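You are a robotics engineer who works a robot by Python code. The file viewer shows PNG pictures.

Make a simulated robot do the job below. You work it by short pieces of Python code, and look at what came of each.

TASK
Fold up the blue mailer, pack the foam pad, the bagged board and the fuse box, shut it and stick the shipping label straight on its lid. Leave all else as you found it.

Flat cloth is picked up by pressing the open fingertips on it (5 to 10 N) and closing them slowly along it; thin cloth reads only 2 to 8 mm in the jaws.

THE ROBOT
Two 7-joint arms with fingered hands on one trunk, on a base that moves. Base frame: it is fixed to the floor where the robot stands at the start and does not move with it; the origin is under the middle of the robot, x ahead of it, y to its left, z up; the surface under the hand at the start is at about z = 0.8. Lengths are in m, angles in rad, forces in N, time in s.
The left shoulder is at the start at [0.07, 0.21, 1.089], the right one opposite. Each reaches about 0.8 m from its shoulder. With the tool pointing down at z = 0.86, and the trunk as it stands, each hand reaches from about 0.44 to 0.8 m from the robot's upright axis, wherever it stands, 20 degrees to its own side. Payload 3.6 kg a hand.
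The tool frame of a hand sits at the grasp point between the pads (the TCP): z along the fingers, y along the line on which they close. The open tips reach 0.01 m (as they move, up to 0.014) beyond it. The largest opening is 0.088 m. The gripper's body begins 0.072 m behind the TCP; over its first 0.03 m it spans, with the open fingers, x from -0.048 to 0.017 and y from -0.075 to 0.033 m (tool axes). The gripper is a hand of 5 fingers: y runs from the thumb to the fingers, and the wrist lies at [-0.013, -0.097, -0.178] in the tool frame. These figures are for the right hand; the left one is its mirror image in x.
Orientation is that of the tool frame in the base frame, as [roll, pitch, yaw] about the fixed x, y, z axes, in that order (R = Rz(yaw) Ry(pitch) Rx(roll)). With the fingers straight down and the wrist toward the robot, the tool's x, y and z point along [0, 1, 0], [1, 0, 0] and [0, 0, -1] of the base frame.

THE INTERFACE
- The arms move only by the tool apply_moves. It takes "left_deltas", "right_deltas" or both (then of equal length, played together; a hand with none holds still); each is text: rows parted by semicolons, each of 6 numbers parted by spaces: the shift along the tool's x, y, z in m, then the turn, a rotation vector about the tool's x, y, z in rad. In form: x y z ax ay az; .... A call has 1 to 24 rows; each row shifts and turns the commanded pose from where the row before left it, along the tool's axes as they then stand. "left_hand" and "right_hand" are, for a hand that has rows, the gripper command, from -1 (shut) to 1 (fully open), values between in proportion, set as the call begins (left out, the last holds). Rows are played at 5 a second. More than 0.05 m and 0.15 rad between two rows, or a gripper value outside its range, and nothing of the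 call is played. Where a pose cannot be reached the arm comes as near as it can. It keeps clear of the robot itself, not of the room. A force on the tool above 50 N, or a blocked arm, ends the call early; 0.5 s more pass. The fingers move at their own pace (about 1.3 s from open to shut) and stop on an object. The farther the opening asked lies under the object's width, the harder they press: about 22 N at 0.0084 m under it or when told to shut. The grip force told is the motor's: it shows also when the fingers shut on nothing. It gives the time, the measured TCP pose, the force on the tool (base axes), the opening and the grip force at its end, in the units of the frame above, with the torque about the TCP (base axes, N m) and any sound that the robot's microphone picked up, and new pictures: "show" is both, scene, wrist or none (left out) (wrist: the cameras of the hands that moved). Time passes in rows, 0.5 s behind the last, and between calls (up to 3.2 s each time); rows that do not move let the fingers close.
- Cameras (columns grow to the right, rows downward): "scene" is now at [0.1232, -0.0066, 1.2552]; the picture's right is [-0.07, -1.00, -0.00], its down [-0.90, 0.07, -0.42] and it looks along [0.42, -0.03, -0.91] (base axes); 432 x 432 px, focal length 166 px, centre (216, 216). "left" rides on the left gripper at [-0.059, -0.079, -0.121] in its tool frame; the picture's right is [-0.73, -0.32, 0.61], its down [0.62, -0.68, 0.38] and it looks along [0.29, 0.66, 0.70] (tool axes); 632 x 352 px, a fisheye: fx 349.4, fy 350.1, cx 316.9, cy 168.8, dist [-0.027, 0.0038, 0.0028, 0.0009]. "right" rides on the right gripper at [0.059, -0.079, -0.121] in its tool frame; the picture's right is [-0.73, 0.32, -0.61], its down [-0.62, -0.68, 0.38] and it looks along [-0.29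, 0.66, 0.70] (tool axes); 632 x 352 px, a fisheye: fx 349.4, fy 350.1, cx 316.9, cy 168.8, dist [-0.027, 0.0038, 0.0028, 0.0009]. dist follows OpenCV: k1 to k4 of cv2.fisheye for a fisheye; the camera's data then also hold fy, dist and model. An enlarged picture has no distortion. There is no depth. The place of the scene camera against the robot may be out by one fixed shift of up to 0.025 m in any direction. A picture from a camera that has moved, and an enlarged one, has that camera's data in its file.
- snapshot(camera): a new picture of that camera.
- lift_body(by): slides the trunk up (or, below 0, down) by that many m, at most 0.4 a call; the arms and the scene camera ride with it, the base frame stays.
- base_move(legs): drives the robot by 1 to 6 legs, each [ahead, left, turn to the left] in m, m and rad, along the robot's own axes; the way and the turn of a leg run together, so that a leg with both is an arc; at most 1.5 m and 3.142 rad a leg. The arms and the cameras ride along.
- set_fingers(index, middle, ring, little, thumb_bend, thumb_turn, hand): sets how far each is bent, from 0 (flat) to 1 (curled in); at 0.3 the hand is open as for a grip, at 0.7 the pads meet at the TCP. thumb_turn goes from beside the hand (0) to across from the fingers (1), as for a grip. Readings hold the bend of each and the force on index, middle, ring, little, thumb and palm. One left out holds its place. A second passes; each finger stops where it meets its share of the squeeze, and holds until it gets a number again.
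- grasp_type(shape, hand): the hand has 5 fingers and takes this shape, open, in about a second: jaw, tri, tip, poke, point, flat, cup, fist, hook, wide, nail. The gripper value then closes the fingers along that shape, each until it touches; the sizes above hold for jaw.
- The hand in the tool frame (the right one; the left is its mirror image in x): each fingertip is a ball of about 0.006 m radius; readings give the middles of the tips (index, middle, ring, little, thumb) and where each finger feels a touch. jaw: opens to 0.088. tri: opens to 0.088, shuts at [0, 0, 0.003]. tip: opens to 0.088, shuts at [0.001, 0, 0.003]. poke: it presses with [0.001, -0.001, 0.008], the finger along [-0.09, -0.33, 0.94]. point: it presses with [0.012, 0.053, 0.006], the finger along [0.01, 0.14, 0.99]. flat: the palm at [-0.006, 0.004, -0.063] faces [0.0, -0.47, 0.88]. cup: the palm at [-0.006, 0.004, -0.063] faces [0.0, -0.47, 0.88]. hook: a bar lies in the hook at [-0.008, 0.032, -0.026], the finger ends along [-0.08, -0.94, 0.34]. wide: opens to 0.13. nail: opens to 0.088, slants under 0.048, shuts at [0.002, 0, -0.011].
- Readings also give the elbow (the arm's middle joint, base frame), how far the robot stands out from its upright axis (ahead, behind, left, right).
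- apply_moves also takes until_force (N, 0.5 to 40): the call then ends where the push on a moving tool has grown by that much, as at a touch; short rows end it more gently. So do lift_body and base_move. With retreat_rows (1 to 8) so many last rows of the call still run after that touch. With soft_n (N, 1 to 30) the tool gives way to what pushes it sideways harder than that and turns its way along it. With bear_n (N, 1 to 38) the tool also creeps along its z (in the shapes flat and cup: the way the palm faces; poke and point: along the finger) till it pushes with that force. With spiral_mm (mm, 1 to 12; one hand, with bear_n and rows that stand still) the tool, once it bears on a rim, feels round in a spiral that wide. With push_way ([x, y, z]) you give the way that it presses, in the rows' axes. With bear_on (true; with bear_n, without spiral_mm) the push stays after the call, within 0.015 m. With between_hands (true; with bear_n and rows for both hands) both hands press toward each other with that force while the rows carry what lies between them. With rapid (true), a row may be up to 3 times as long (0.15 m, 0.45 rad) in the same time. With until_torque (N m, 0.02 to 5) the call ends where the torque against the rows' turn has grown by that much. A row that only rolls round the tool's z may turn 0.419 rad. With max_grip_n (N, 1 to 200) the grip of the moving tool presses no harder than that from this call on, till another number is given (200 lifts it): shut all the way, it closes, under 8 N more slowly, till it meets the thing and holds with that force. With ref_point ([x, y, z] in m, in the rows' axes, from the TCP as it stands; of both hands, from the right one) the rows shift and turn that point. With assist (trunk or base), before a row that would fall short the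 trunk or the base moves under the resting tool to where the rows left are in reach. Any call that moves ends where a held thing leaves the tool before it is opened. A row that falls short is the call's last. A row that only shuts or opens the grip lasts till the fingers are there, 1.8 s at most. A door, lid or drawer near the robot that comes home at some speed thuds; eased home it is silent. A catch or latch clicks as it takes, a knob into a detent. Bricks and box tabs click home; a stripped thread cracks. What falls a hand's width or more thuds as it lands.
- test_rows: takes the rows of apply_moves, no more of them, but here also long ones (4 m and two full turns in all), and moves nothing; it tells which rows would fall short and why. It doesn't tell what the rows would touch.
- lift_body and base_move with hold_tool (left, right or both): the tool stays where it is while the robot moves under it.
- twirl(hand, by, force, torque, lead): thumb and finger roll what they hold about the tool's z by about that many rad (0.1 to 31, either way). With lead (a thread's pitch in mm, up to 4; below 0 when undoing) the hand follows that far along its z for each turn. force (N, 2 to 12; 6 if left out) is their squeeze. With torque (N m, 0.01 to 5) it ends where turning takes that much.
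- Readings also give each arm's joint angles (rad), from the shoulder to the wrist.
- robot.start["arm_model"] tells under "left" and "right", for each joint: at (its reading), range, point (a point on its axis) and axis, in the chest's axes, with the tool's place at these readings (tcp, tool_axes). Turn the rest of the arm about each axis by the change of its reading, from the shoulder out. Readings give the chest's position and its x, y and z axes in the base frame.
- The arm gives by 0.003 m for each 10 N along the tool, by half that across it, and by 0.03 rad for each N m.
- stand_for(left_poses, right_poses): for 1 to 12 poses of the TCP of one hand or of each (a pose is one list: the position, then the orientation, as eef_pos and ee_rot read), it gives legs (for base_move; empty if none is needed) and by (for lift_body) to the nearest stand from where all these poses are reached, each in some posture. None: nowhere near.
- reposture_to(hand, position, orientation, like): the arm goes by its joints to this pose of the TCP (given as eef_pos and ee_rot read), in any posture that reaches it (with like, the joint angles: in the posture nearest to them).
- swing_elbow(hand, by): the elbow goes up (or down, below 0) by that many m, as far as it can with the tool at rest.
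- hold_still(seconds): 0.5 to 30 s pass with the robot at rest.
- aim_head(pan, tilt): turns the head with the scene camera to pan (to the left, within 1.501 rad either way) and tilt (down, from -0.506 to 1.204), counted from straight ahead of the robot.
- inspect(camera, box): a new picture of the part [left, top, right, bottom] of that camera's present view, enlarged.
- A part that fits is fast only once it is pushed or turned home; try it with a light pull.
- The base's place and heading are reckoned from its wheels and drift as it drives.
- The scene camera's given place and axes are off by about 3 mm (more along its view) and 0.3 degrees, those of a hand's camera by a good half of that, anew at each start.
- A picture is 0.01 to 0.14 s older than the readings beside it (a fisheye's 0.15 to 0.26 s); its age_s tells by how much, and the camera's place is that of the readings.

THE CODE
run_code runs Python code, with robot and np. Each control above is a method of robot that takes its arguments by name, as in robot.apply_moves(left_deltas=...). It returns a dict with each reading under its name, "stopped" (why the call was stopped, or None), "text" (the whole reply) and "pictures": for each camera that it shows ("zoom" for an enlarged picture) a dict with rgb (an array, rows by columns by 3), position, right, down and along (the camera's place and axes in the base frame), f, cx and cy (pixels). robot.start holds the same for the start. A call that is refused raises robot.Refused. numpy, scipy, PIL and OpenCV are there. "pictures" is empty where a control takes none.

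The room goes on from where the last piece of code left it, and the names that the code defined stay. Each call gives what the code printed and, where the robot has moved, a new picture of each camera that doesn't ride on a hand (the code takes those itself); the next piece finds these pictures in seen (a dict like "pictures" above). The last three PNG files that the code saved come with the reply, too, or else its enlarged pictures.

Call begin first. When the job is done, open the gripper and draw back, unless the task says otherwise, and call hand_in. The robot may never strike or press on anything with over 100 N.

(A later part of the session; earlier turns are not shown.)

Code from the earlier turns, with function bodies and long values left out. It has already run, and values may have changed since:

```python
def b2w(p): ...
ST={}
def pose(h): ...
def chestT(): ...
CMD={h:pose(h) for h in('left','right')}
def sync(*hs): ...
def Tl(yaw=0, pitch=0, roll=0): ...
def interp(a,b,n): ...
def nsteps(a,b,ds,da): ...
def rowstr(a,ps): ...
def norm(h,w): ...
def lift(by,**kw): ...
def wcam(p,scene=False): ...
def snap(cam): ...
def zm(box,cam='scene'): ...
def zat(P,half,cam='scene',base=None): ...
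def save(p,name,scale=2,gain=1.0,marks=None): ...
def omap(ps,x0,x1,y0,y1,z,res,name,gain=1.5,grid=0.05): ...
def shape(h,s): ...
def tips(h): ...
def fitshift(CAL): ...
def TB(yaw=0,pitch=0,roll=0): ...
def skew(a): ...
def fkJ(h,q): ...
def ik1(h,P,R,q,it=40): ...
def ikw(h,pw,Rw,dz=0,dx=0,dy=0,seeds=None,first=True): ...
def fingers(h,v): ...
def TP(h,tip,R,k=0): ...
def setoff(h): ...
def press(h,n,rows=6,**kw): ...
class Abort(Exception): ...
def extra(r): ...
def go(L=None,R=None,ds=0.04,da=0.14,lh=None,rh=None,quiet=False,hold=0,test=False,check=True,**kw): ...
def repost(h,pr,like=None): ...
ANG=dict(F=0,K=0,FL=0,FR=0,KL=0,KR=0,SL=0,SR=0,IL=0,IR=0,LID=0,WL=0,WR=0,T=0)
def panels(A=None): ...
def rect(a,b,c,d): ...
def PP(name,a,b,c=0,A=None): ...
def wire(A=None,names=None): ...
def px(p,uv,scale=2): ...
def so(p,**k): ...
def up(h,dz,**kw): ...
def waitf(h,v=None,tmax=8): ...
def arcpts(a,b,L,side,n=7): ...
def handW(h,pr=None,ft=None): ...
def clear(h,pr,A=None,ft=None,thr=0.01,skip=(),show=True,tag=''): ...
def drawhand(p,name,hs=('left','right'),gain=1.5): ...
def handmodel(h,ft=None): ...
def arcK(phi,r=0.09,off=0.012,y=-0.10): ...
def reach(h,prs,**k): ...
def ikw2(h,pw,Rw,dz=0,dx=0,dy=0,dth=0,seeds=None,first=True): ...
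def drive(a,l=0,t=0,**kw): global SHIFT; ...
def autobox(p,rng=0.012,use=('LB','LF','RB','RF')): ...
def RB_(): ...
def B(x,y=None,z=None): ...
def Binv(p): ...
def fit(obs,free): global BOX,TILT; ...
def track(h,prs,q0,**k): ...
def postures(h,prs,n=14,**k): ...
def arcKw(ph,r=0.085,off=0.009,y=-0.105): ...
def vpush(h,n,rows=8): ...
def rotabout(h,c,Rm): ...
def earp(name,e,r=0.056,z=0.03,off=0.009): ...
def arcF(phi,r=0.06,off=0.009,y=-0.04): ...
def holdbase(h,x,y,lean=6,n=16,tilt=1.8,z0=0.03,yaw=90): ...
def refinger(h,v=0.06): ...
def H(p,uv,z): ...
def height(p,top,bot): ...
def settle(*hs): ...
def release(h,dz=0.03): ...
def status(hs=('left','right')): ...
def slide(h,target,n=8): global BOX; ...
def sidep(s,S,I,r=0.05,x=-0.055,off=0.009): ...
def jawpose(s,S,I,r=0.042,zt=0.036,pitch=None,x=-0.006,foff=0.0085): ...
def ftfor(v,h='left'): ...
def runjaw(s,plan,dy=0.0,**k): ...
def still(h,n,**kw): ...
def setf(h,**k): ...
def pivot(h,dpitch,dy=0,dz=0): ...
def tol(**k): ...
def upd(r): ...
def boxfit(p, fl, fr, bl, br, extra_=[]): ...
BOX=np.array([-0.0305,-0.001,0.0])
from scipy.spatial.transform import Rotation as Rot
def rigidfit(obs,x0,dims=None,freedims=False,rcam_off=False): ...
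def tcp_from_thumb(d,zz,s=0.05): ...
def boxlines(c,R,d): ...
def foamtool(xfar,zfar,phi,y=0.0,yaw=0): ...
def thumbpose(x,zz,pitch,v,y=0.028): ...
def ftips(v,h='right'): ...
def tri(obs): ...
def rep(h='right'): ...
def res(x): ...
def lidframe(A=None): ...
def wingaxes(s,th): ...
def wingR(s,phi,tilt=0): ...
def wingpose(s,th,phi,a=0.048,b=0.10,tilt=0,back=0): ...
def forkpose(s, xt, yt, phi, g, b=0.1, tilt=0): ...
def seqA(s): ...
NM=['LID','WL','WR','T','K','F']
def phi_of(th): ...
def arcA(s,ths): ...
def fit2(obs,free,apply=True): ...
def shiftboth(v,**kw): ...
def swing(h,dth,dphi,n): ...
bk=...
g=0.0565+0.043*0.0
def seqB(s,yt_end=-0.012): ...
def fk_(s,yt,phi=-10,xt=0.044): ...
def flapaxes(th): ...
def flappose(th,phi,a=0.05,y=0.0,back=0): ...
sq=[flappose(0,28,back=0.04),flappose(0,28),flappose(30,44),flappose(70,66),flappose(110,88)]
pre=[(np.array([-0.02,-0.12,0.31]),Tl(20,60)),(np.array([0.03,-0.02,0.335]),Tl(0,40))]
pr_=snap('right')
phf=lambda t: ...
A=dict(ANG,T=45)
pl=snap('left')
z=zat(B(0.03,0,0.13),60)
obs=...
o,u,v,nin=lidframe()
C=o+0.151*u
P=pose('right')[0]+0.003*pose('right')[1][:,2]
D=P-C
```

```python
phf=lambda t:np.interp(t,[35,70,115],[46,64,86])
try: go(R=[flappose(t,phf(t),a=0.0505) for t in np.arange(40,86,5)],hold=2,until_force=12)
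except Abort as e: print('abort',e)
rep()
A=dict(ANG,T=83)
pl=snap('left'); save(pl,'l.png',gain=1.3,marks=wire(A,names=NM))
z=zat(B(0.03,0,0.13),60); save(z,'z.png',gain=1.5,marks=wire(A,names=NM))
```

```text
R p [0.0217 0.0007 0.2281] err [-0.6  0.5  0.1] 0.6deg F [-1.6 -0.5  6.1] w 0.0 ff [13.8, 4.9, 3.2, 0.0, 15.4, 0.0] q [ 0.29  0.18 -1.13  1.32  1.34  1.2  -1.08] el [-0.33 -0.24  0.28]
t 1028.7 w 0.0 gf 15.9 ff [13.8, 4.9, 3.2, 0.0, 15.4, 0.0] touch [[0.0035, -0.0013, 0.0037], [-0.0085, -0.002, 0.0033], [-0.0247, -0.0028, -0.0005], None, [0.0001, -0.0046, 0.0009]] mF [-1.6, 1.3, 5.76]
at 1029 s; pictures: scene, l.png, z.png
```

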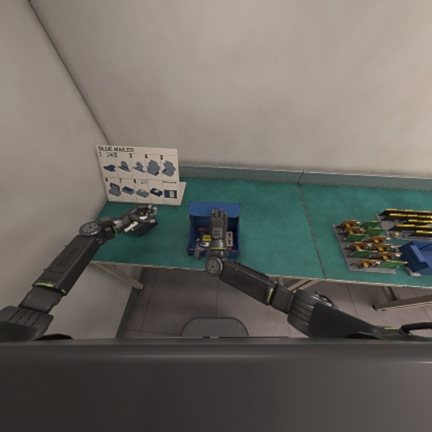

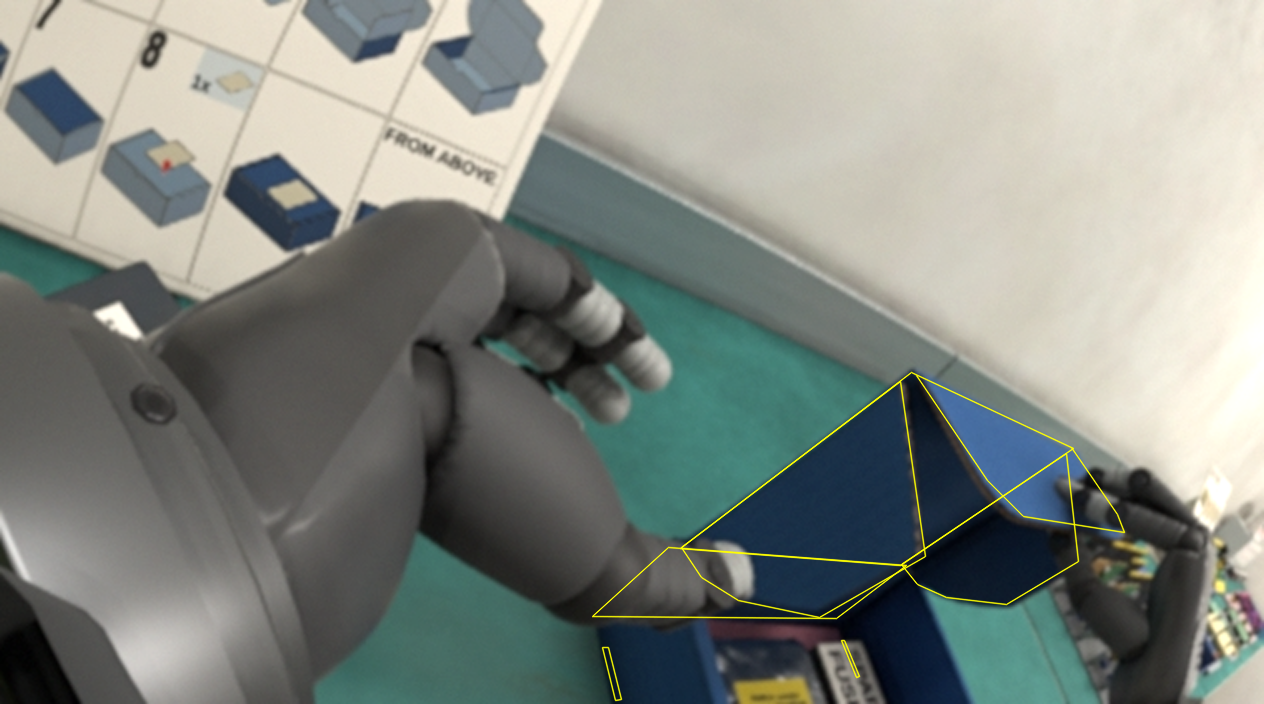

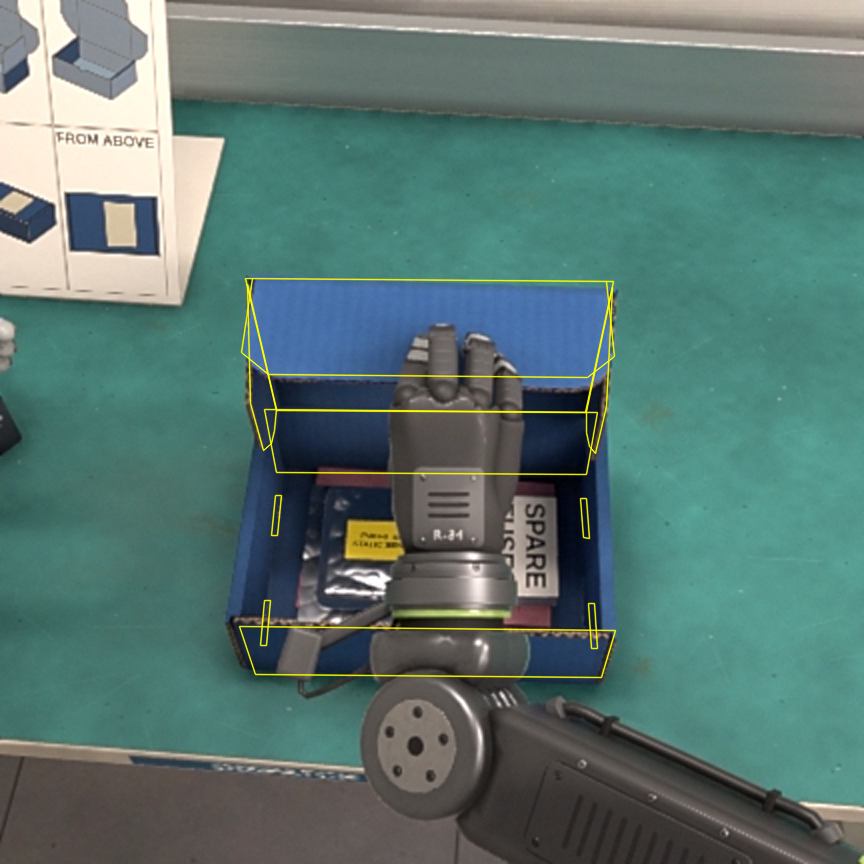

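```python
try:
    go(R=[flappose(t,phf(t),a=0.0505) for t in (90,95,100,104,107)],hold=2,until_force=10); rep()
    A=dict(ANG,T=107)
    pl=snap('left'); save(pl,'l1.png',gain=1.5,marks=wire(A,names=NM))
    go(R=[flappose(t,phf(t),a=0.0505) for t in (102,96,90,84,78,72)],hold=2); rep()
    go(R=[CMD['right']],rh=0,hold=5)
    go(R=[bk('right',0.06)],ds=0.012,hold=1)
    go(R=[(np.array([-0.06,-0.17,0.27]),Tl(20,60))],ds=0.025,da=0.1,hold=2)
except Abort as e: print('abort',e)
A=dict(ANG,T=70)
pl=snap('left'); save(pl,'l.png',gain=1.5,marks=wire(A,names=NM))
z=zat(B(0.03,0,0.12),50); save(z,'z.png',gain=1.5)
```

```text
R p [ 0.0241 -0.0005  0.2121] err [-1.6 -0.6  3.7] 0.9deg F [-1.8 -0.9  9.9] w 0.0 ff [11.4, 8.4, 6.1, 0.2, 15.4, 0.1] q [ 0.31  0.04 -1.06  0.95  1.04  1.37 -0.78] el [-0.32 -0.19  0.28]
t 1030.3 w 0.0 gf 16.1 ff [11.4, 8.4, 6.1, 0.2, 15.4, 0.1] touch [[0.0085, -0.0004, 0.0051], [-0.0069, 0.001, 0.0067], [-0.025, 0.0001, 0.0029], None, [0.0007, -0.0055, 0.0004]] mF [-0.8, -1.18, 10.02]
R p [0.0241 0.0005 0.2395] err [ 0.3  0.3 -0.1] 0.3deg F [ 0.2 -0.8  0.1] w 0.0 ff [7.2, 3.2, 2.8, 0.5, 13.3, 0.1] q [ 0.13  0.12 -0.88  1.48  1.3   0.94 -1.22] el [-0.37 -0.22  0.27]
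t 1032.2 w 0.0 gf 15.8 ff [7.2, 3.2, 2.8, 0.5, 13.3, 0.1] touch [[0.0077, -0.0017, 0.0042], [-0.0075, -0.0021, 0.0019], [-0.0228, -0.0025, 0.0003], [-0.036, -0.0049, -0.0101], [0.0009, -0.0049, 0.0014]] mF [1.05, -0.65, 0.63]
R p [0.0241 0.0006 0.2397] err [0.3 0.4 0.1] 0.2deg F [-0.  -0.6  0.1] w 0.0433 ff [0.1, 0.0, 0.1, 0.0, 0.0, 0.0] q [ 0.13  0.12 -0.88  1.48  1.3   0.94 -1.22] el [-0.37 -0.22  0.27]
R p [-0.0322  0.0002  0.2604] err [ 0.1 -0.6 -0.4] 0.2deg F [1.1 0.1 0.2] w 0.0433 ff [0.0, 0.0, 0.1, 0.0, 0.1, 0.0] q [-0.01  0.17 -0.91  1.7   1.3   0.96 -1.34] el [-0.42 -0.24  0.27]
R p [-0.062  -0.1734  0.2686] err [-2.  -3.4 -1.4] 0.2deg F [ 0.8  0.7 -0.5] w 0.0433 ff [0.0, 0.0, 0.0, 0.0, 0.1, 0.0] q [-0.16  0.97 -0.71  2.09  1.49  0.66 -0.88] el [-0.44 -0.46  0.38]
at 1039 s; pictures: scene, l1.png, l.png, z.png
```

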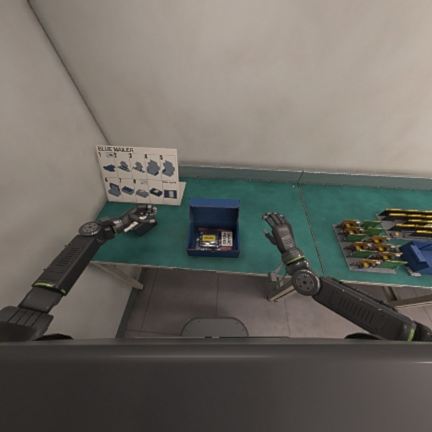

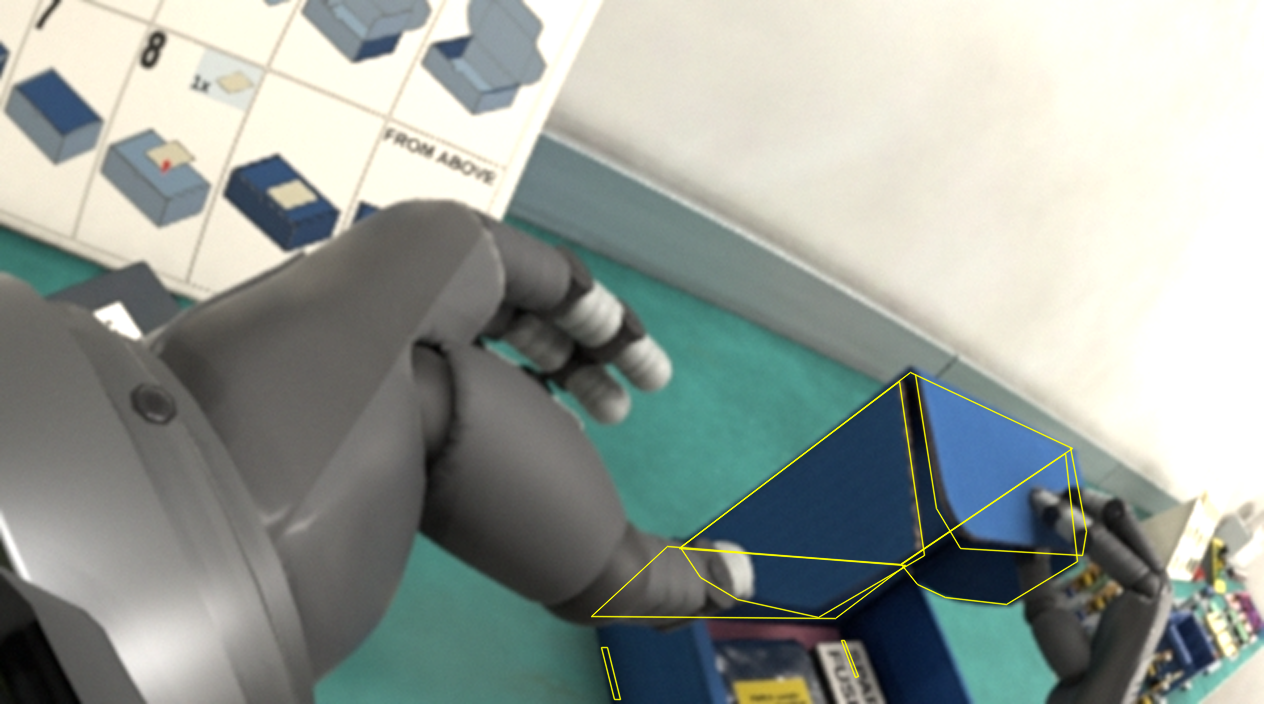

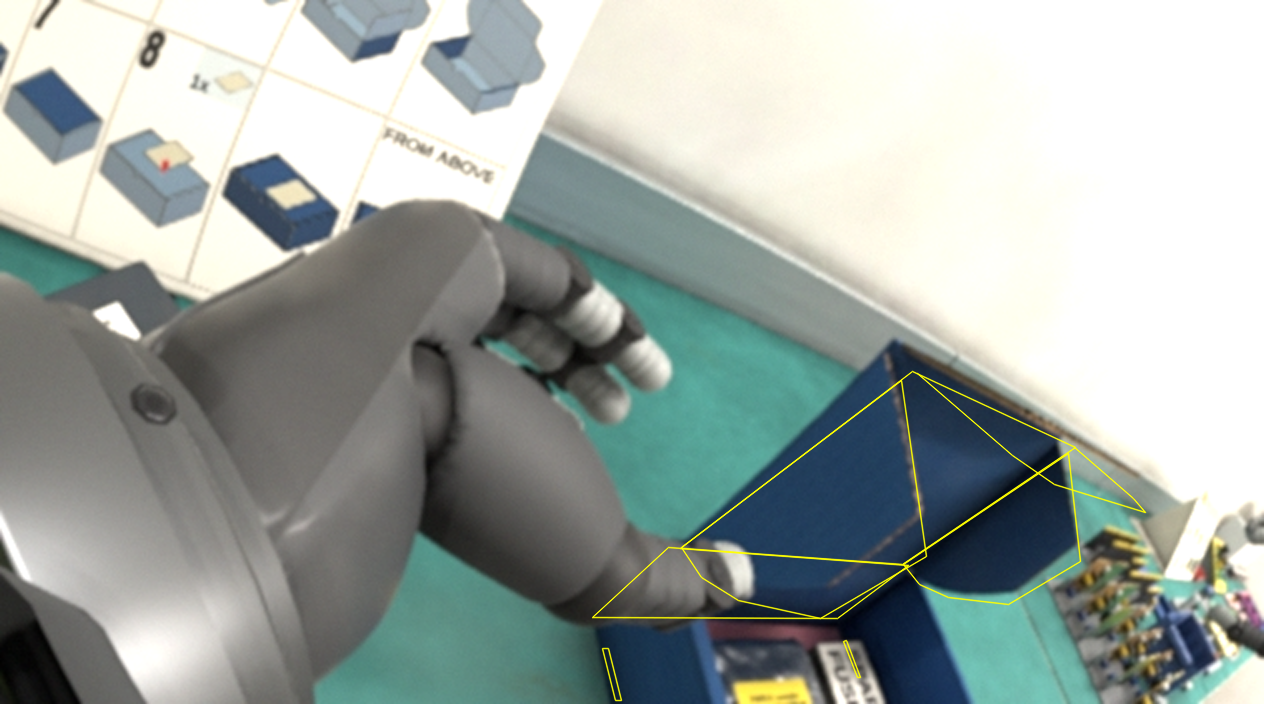

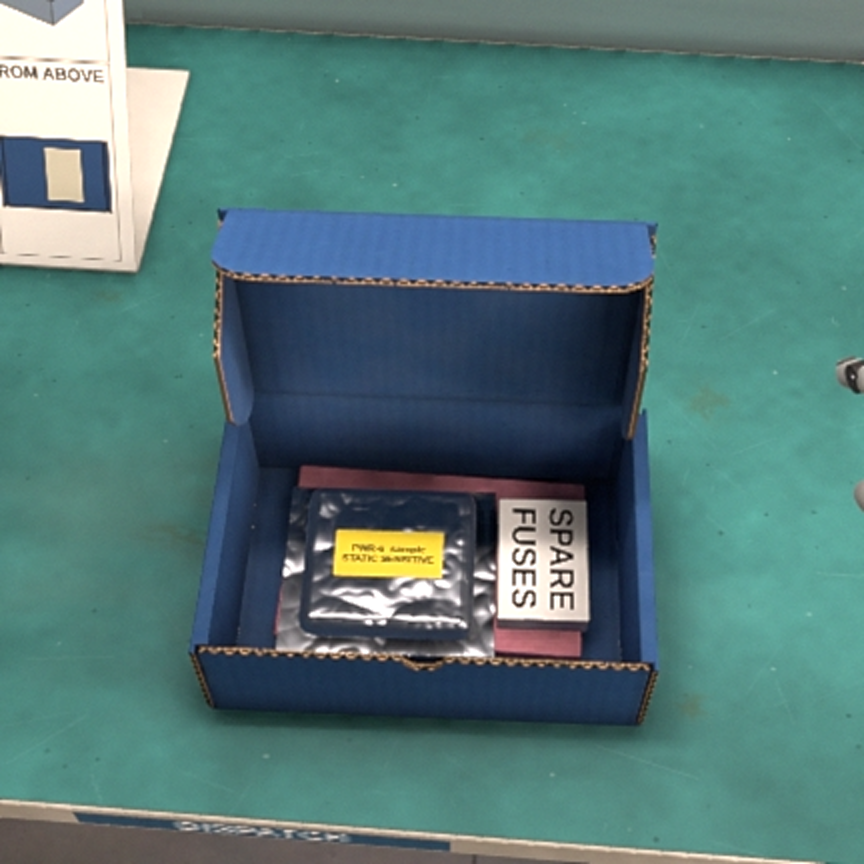

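```python
obs=[(z,'F',0.075,0.113,(200,649)),(z,'F',0.075,-0.113,(648,666)),(z,'F',0,0.113,(216,709)),(z,'F',0,-0.113,(636,725)),(z,'LID',0.151,0.105,(219,210)),(z,'LID',0.151,-0.105,(656,224)),
(z,'WL',0.066,0.122,(217,356)),(z,'WR',0.066,0.122,(643,370)),(z,'T',0.07,0,(432,284)),(z,'LID',0,0.1,(254,391)),(z,'LID',0,-0.1,(622,404)),(pl,'LID',0.151,0.105,(896,341)),(pl,'WL',0.066,0.122,(921,515))]
fit2(obs,['x','y','yaw','LID','WL','WR','T'])
save(z,'z.png',gain=1.5,marks=wire(names=NM))
go(L=[(np.array([-0.03,0.2,0.30]),Tl(-40,15))],ds=0.025,da=0.1)
shape('left','flat'); upd(robot.hold_still(seconds=1)); print(np.round(ST['left_fingertips'],4),ST['left_bend'])
z2=zat(np.array([-0.03,0.2,0.30]),50); save(z2,'z2.png',gain=1.5,marks=list(tips('left')))
pl=snap('left'); save(pl,'l.png',gain=1.3)
```

```text
{'x': 0.0063, 'y': 0.0015, 'yaw': -0.0439, 'LID': 2.0101, 'WL': 93.6709, 'WR': 94.7943, 'T': 66.8621} res [-1.  1.  2.  2.  3. -2. -2. -1. -0.  0. -0.  0. -0.  0. -0.  0. -3. -0.  8.  1. -6.  0. -1. -1.  1. -0.]
L p [-0.0309  0.2006  0.2991] err [-0.9  0.6 -0.9] 0.1deg F [ 0.6 -0.3 -0.2] w 0.0437 ff [0.1, 0.1, 0.0, 0.1, 0.0, 0.1] q [ 0.29  1.12 -0.53  2.16  1.03 -0.74  0.09] el [-0.36  0.48  0.44]
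[[-0.0106  0.0806 -0.0211]
 [ 0.0087  0.0883 -0.0157]
 [ 0.0268  0.0814 -0.0195]
 [ 0.0459  0.0629 -0.0312]
 [-0.0338  0.0473 -0.0393]] [0.0, 0.01, 0.0, 0.0, 0.7, 0.0]
at 1045 s; pictures: scene, z.png, z2.png, l.png
```

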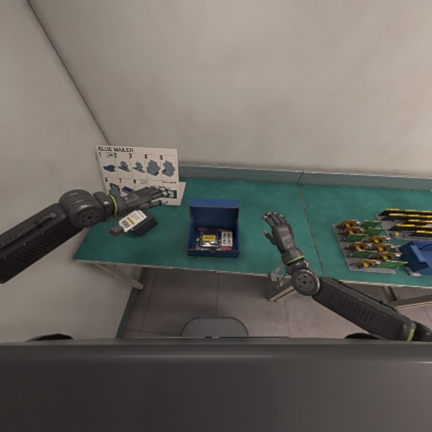

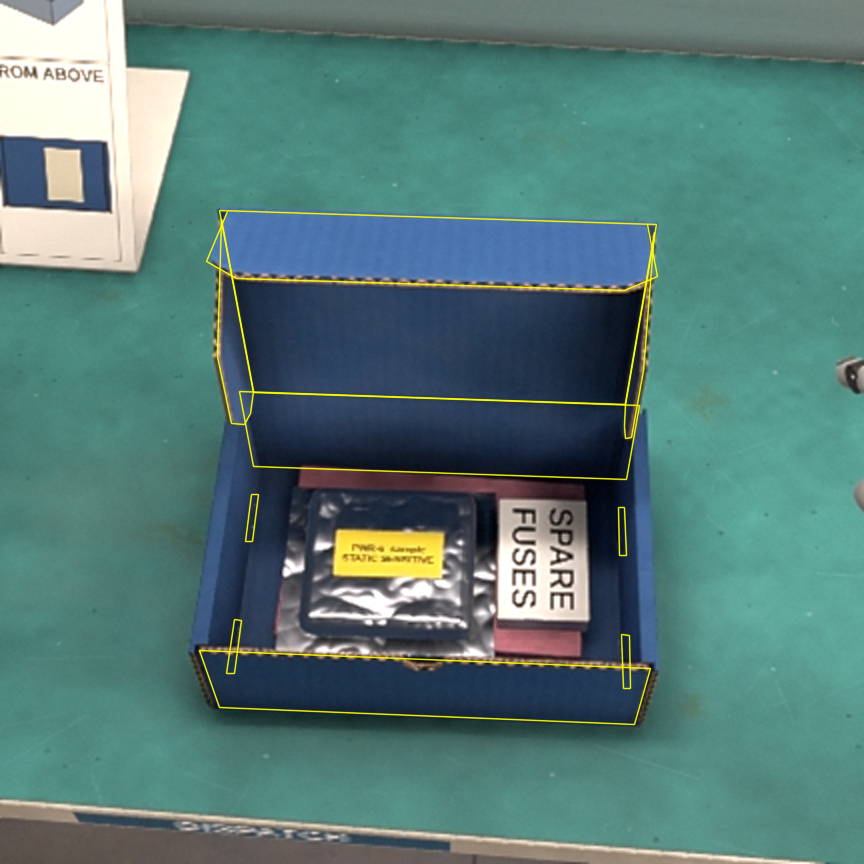

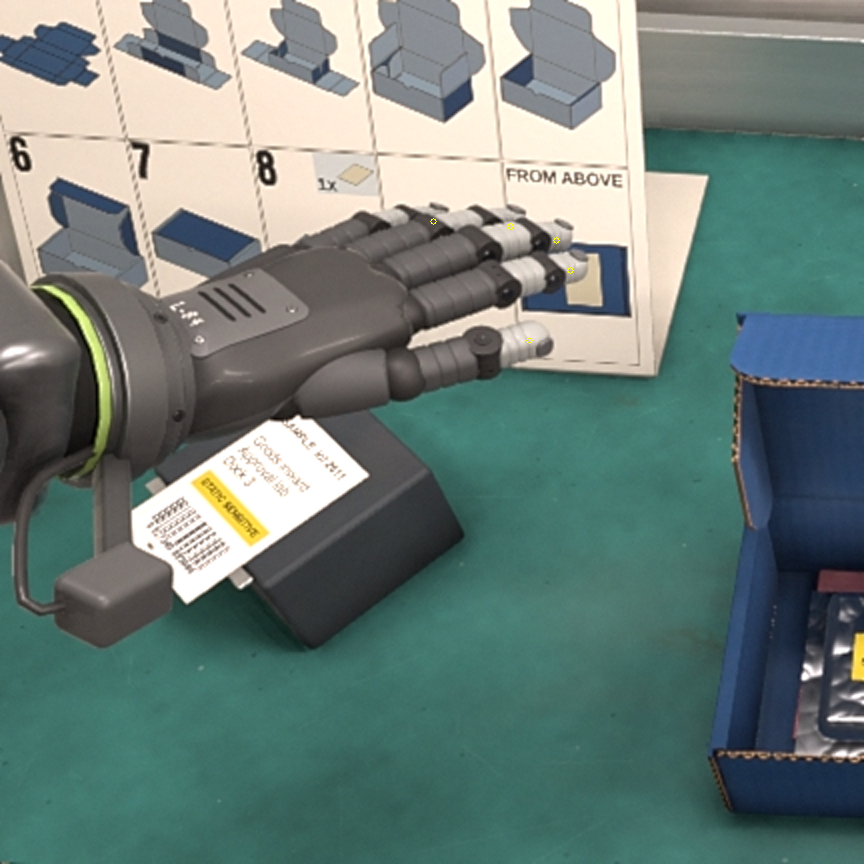

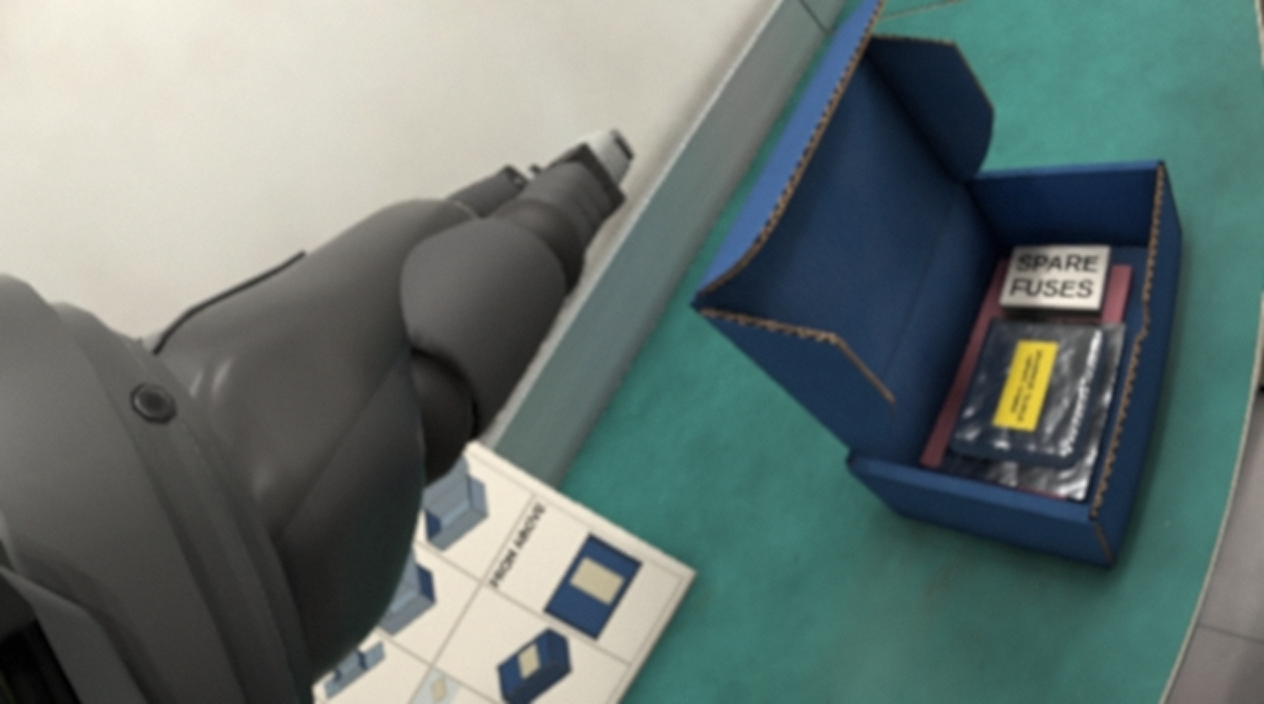

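```python
F_=np.array([0,0.882,0.471]); M_=np.array([0,-0.471,0.882])
def boxR(): return Rot.from_euler('z',BOX[2]).as_matrix()
def flatR(s,alpha,psi,lead=0):
    a,p_=np.radians(alpha),np.radians(psi)
    m=np.array([-np.sin(a),0,-np.cos(a)]); f=np.cos(p_)*np.array([np.cos(a),0,-np.sin(a)])+np.sin(p_)*np.array([0,-s,0])
    l=np.radians(lead); f,m=np.cos(l)*f+np.sin(l)*m, np.cos(l)*m-np.sin(l)*f
    y=0.882*f-0.471*m; zt=0.471*f+0.882*m
    return boxR()@np.column_stack([np.cross(y,zt),y,zt])
def MT(s): return np.array([0.0087*s,0.0883,-0.0157])
def lidA(beta): return dict(ANG,LID=beta+90-ANG['K'])
def ridgepose(beta,alpha,psi=35,sd=0.06,y=0.0,gap=0):
    o,u,v,nin=lidframe(lidA(beta)); R=flatR(1,alpha,psi)
    Q=o+0.152*u-0.001*nin+y*v
    return Q-R@(MT(1)-sd*F_+(0.007+gap)*M_),R
def lidtip(beta,b,y=-0.02,psi=35,lead=8,gap=0,da=0):
    o,u,v,nin=lidframe(lidA(beta)); R=flatR(1,90-beta+da,psi,lead)
    return o+b*u+y*v-(0.0013+0.0062+gap)*nin-R@MT(1),R
def pusher(x,zz,y=-0.02,alpha=22,psi=10):
    R=flatR(-1,alpha,psi); return B(x,y,zz)-R@MT(-1),R
Ls=[ridgepose(-1,35,gap=0.03),ridgepose(-1,35),ridgepose(25,35),ridgepose(50,35),lidtip(59,0.07),lidtip(70,0.08),lidtip(90,0.1)]
Rs=[pusher(-0.14,0.14),pusher(-0.105,0.126),pusher(-0.068,0.113),pusher(-0.068,0.095)]
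for pr in Ls+Rs: print(pr[0].round(3),(pr[0]+pr[1]@[0,-0.097,-0.178]).round(3))
for dx in (0,-0.05,-0.1):
  for dz in (0,-0.1): print(dx,dz,reach('left',Ls,dx=dx,dz=dz),reach('right',Rs,dx=dx,dz=dz))
go(L=Ls,test=True,ds=0.05,da=0.15); go(R=Rs,test=True,ds=0.05,da=0.15)
```

```text
[ 0.069 -0.002  0.221] [0.024 0.097 0.392]
[ 0.052 -0.002  0.196] [0.006 0.098 0.367]
[-0.015  0.001  0.182] [-0.061  0.101  0.353]
[-0.067  0.004  0.143] [-0.113  0.103  0.313]
[-0.05   0.021  0.115] [-0.084  0.11   0.294]
[-0.064  0.022  0.092] [-0.132  0.112  0.26 ]
[-0.08   0.023  0.039] [-0.201  0.115  0.172]
[-0.221 -0.012  0.115] [-0.335 -0.037  0.281]
[-0.186 -0.014  0.101] [-0.3   -0.038  0.267]
[-0.149 -0.015  0.088] [-0.263 -0.04   0.254]
[-0.149 -0.015  0.07 ] [-0.263 -0.04   0.236]
0 0 ####### ####
0 -0.1 ####### ####
-0.05 0 ####### ####
-0.05 -0.1 ####### ####
-0.1 0 ####### ####
-0.1 -0.1 ####### ####
TEST every row is in reach
TEST every row is in reach
at 1045 s; pictures: scene
```

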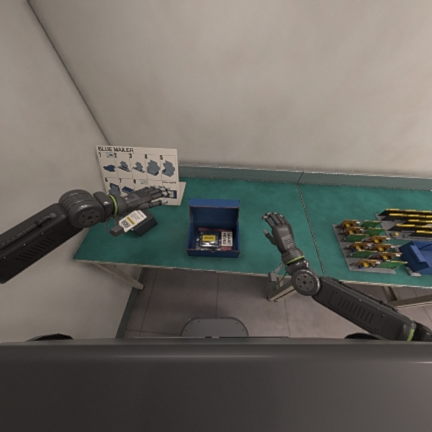

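```python
shape('right','flat')
watchR=pusher(-0.03,0.20,y=-0.20,alpha=15,psi=20)
go(R=[watchR],L=[(np.array([0.02,0.12,0.27]),flatR(1,30,45)),ridgepose(-1,35,gap=0.025)],ds=0.02,da=0.1,hold=1)
go(L=[ridgepose(-1,35,gap=0.0)],ds=0.004,until_force=3,hold=1); rep('left')
try: go(L=[ridgepose(b_,35) for b_ in np.arange(1,26,2.0)],until_force=8,hold=2)
except Abort as e: print('abort',e)
rep('left')
A=lidA(25)
pl=snap('left'); save(pl,'l.png',gain=1.4,marks=wire(A,names=NM)); pr_=snap('right'); save(pr_,'r.png',gain=1.6,marks=wire(A,names=NM))
z=zat(B(0.0,0,0.12),50); save(z,'z.png',gain=1.5,marks=wire(A,names=NM))
```

```text
L p [ 0.0637 -0.0029  0.2173] err [-2.5 -0.7  0.7] 0.4deg F [-0.2  0.2 -0.4] w 0.0002 ff [0.0, 0.0, 0.0, 0.0, 0.0, 0.1] q [ 0.77  0.32 -0.89  1.38  0.96 -1.03  0.22] el [-0.2   0.29  0.37]
R p [-0.115  -0.2122  0.1632] err [-0.8 -2.9 -1.2] 0.5deg F [-0.  -0.3  0.7] w 0.0 ff [0.0, 0.0, 0.0, 0.1, 0.1, 0.0] q [ 0.3   1.23 -1.2   2.19  2.86  0.64 -1.64] el [-0.38 -0.49  0.45]
L p [ 0.0486 -0.0019  0.1955] err [-3.3 -0.3 -0.7] 0.4deg F [-0.3  0.5  0.3] w 0.0002 ff [0.1, 0.1, 0.0, 0.0, 0.0, 0.1] q [ 0.71  0.34 -0.9   1.4   0.94 -0.99  0.22] el [-0.22  0.29  0.36]
t 1052.8 w 0.0002 gf 0.0 ff [0.1, 0.1, 0.0, 0.0, 0.0, 0.1] touch [None, None, None, None, [0.0, -0.0253, 0.006]] mF [0.04, 0.12, 0.21]
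L p [-0.0161  0.001   0.1839] err [-1.1 -0.4  1.5] 0.5deg F [0.1 0.6 2.6] w 0.0002 ff [2.3, 0.0, 0.0, 0.1, 0.0, 0.1] q [ 0.56  0.44 -0.91  1.68  0.81 -1.    0.38] el [-0.26  0.32  0.34]
t 1056.6 w 0.0002 gf 0.0 ff [2.3, 0.0, 0.0, 0.1, 0.0, 0.1] touch [[-0.01, 0.0573, -0.0353], None, None, None, None] mF [0.75, 0.62, 2.46]
at 1057 s; pictures: scene, l.png, r.png, z.png
```

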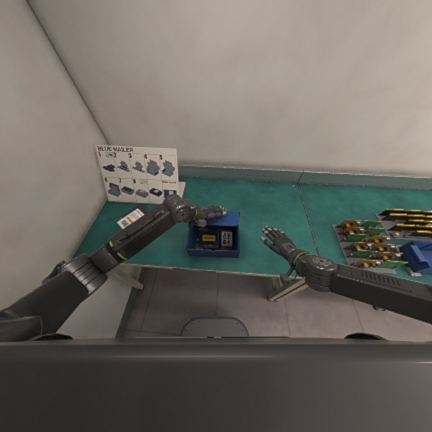

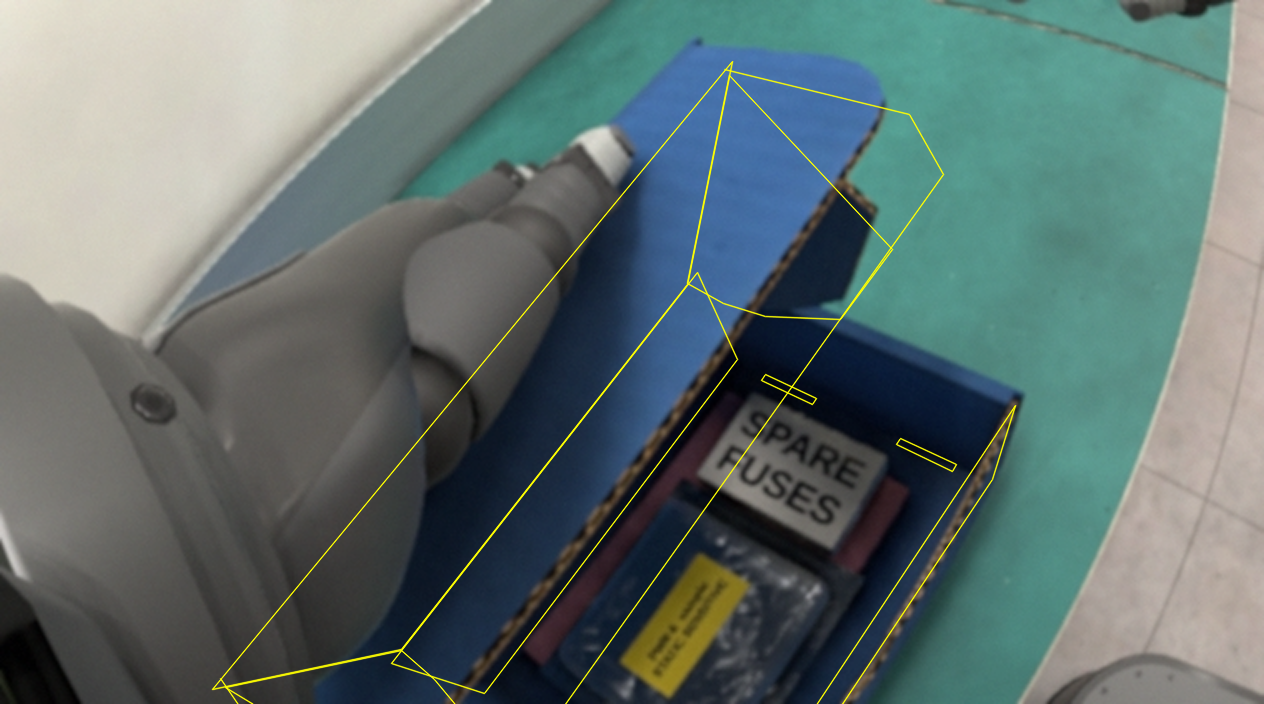

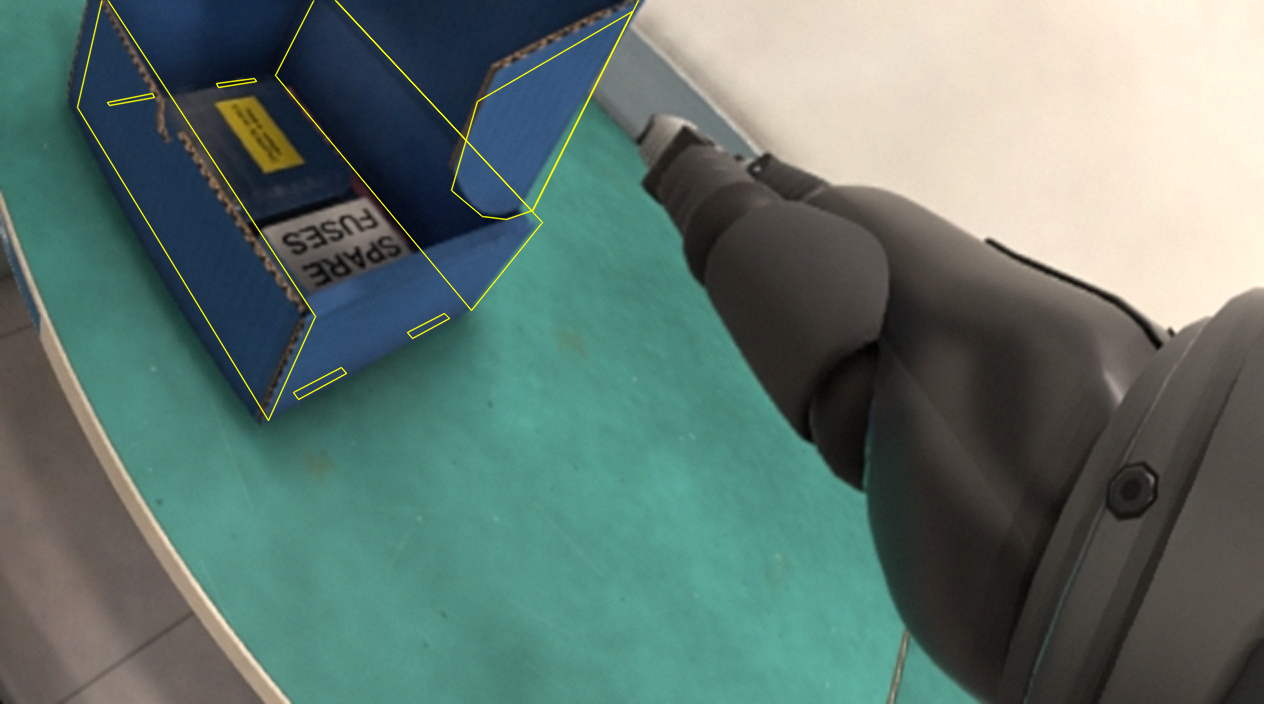

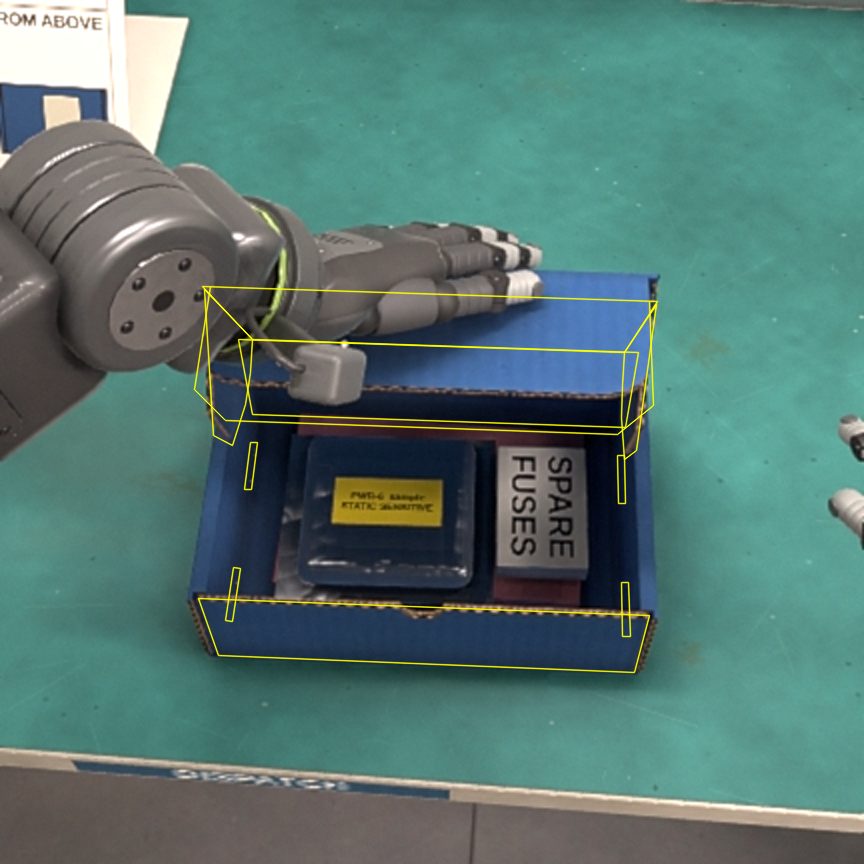

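```python
print(np.round(ST['left_fingertips'],4),ST['left_bend'],(np.array(ST['left_fingertips'])@M_).round(4))
try: go(L=[ridgepose(b_,35,gap=-0.005*min(1,(b_-25)/10)) for b_ in np.arange(27,46,2.0)],until_force=6,hold=2)
except Abort as e: print('abort',e)
rep('left'); print(np.round(ST['left_fingertips'],4),ST['left_bend'],(np.array(ST['left_fingertips'])@M_).round(4))
A=lidA(43)
pl=snap('left'); save(pl,'l.png',gain=1.4,marks=wire(A,names=NM)); pr_=snap('right'); save(pr_,'r.png',gain=1.6,marks=wire(A,names=NM))
z=zat(B(0.0,0,0.12),50); save(z,'z.png',gain=1.5,marks=wire(A,names=NM))
```

```text
[[-0.0098  0.081  -0.0203]
 [ 0.0087  0.0883 -0.0157]
 [ 0.0268  0.0814 -0.0195]
 [ 0.0459  0.0629 -0.0312]
 [-0.0341  0.048  -0.0399]] [0.0, 0.01, 0.0, 0.0, 0.32, 0.0] [-0.0561 -0.0554 -0.0555 -0.0571 -0.0578]
L p [-0.0636  0.0044  0.1482] err [-2.3  1.  -0.1] 0.4deg F [0.4 0.3 0.7] w 0.0807 ff [0.8, 0.0, 0.0, 0.3, 0.4, 0.0] q [ 0.43  0.5  -0.95  1.77  0.71 -0.93  0.43] el [-0.29  0.34  0.32]
t 1059.9 w 0.0807 gf 0.0 ff [0.8, 0.0, 0.0, 0.3, 0.4, 0.0] touch [[-0.0098, 0.0788, -0.0204], None, None, None, [-0.031, 0.0495, -0.0342]] mF [0.95, -0.34, 1.51]
[[-0.0095  0.0811 -0.0234]
 [ 0.0087  0.0883 -0.0157]
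 [ 0.0268  0.0814 -0.0195]
 [ 0.0462  0.0631 -0.0305]
 [-0.0341  0.048  -0.0399]] [0.0, 0.01, 0.0, 0.01, 0.32, 0.0] [-0.0588 -0.0554 -0.0555 -0.0566 -0.0578]
at 1060 s; pictures: scene, l.png, r.png, z.png
```

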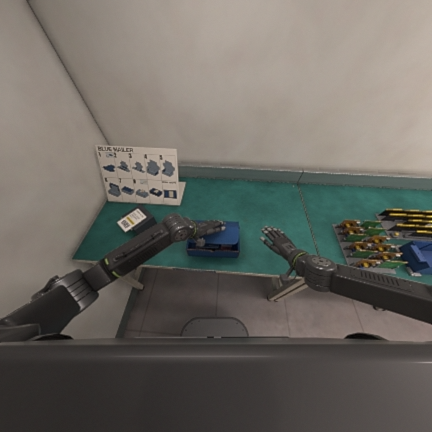

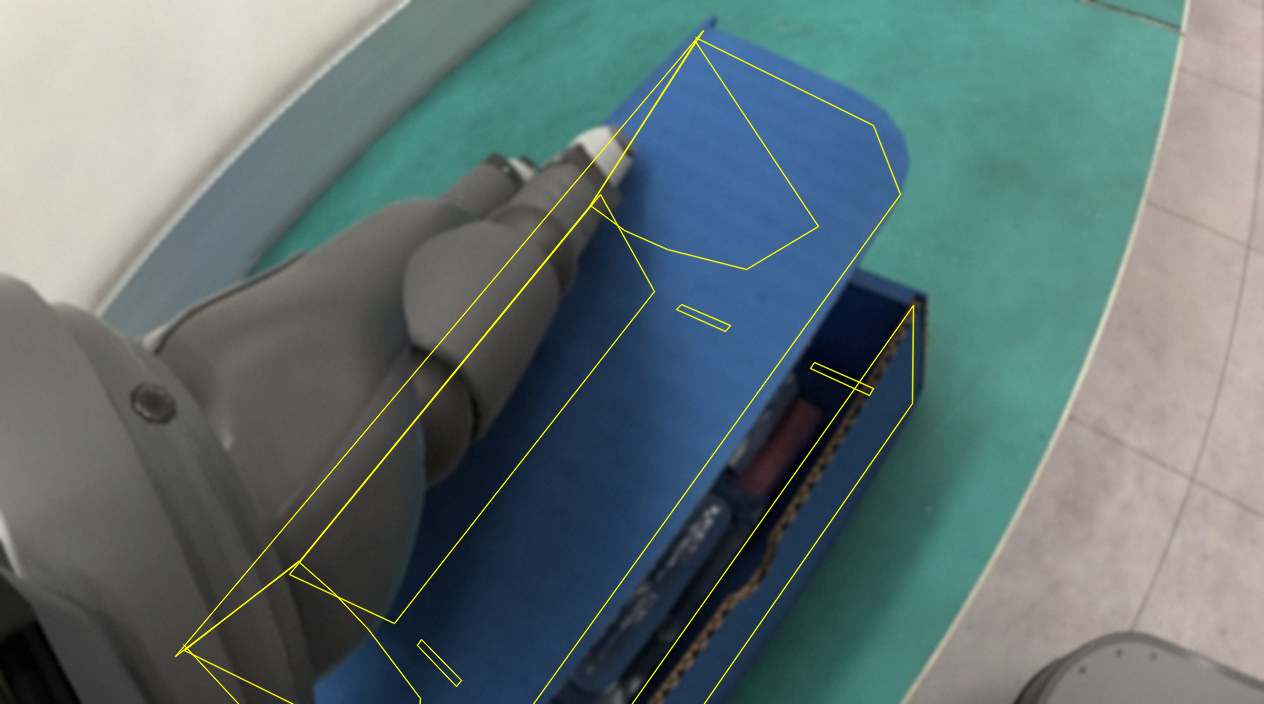

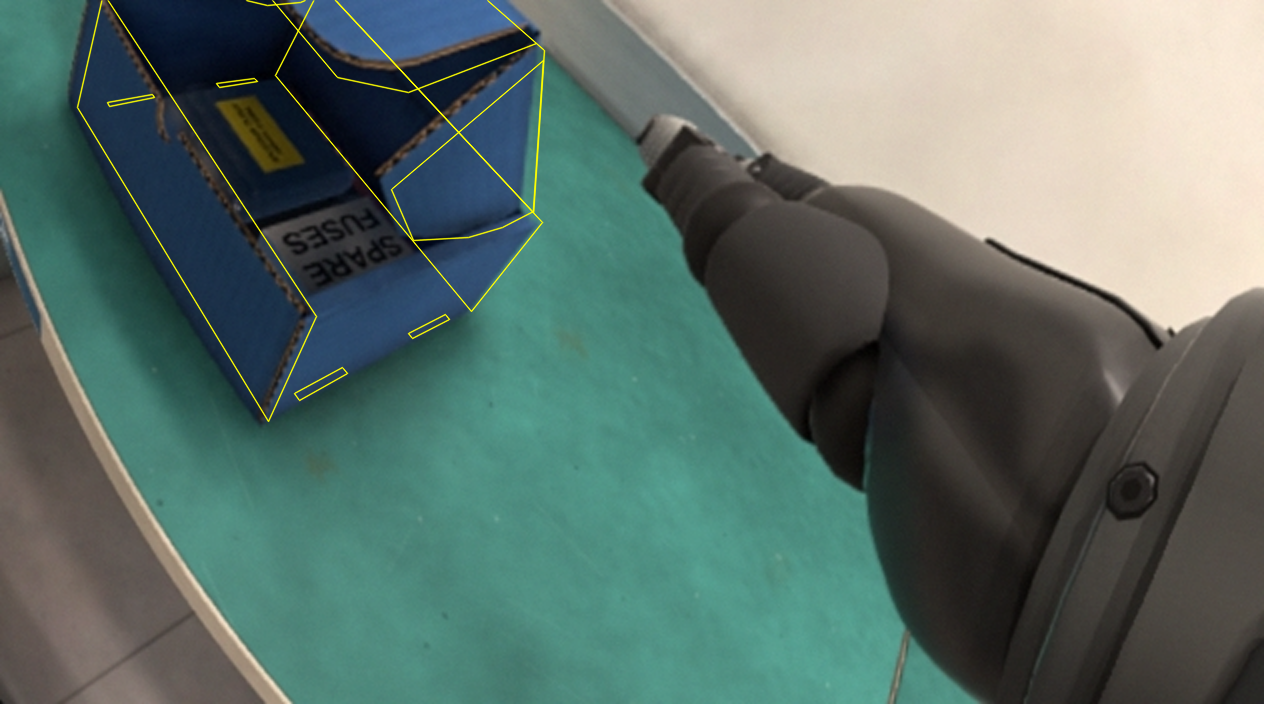

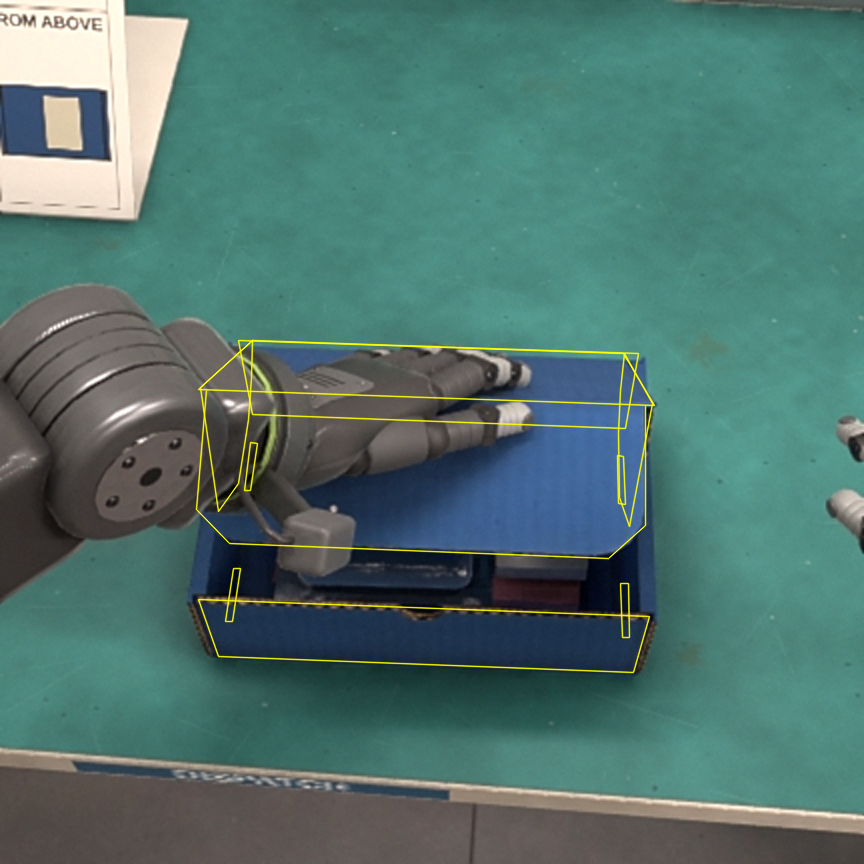

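```python
try:
    go(L=[ridgepose(53,35,gap=-0.004),lidtip(56,0.095,y=-0.03,lead=3,gap=-0.002),lidtip(57,0.075,y=-0.025,lead=6,gap=-0.002)],ds=0.004,da=0.03,until_force=6,hold=2)
except Abort as e: print('abort',e)
rep('left'); print(np.round(ST['left_fingertips'],4),ST['left_bend'],(np.array(ST['left_fingertips'])@M_).round(4))
A=lidA(57)
pl=snap('left'); save(pl,'l.png',gain=1.4,marks=wire(A,names=NM)); pr_=snap('right'); save(pr_,'r.png',gain=1.6,marks=wire(A,names=NM))
z=zat(B(0.0,0,0.10),45); save(z,'z.png',gain=1.5,marks=wire(A,names=NM))
```

```text
L p [-0.0545  0.0159  0.1182] err [-0.1  0.3  0.1] 0.3deg F [0.4 0.2 1.7] w 0.0001 ff [1.4, 0.0, 0.0, 0.0, 0.2, 0.0] q [ 0.47  0.47 -0.98  1.63  0.78 -0.92  0.34] el [-0.28  0.33  0.33]
t 1063.5 w 0.0001 gf 0.1 ff [1.4, 0.0, 0.0, 0.0, 0.2, 0.0] touch [[-0.0097, 0.0795, -0.0172], None, None, None, None] mF [0.56, -0.49, 2.43]
[[-0.0098  0.0817 -0.0201]
 [ 0.0092  0.0907 -0.0181]
 [ 0.0268  0.0814 -0.0195]
 [ 0.0469  0.0646 -0.0303]
 [-0.0341  0.048  -0.0399]] [0.0, 0.0, 0.0, 0.0, 0.32, 0.0] [-0.0562 -0.0587 -0.0555 -0.0572 -0.0578]
at 1064 s; pictures: scene, l.png, r.png, z.png
```

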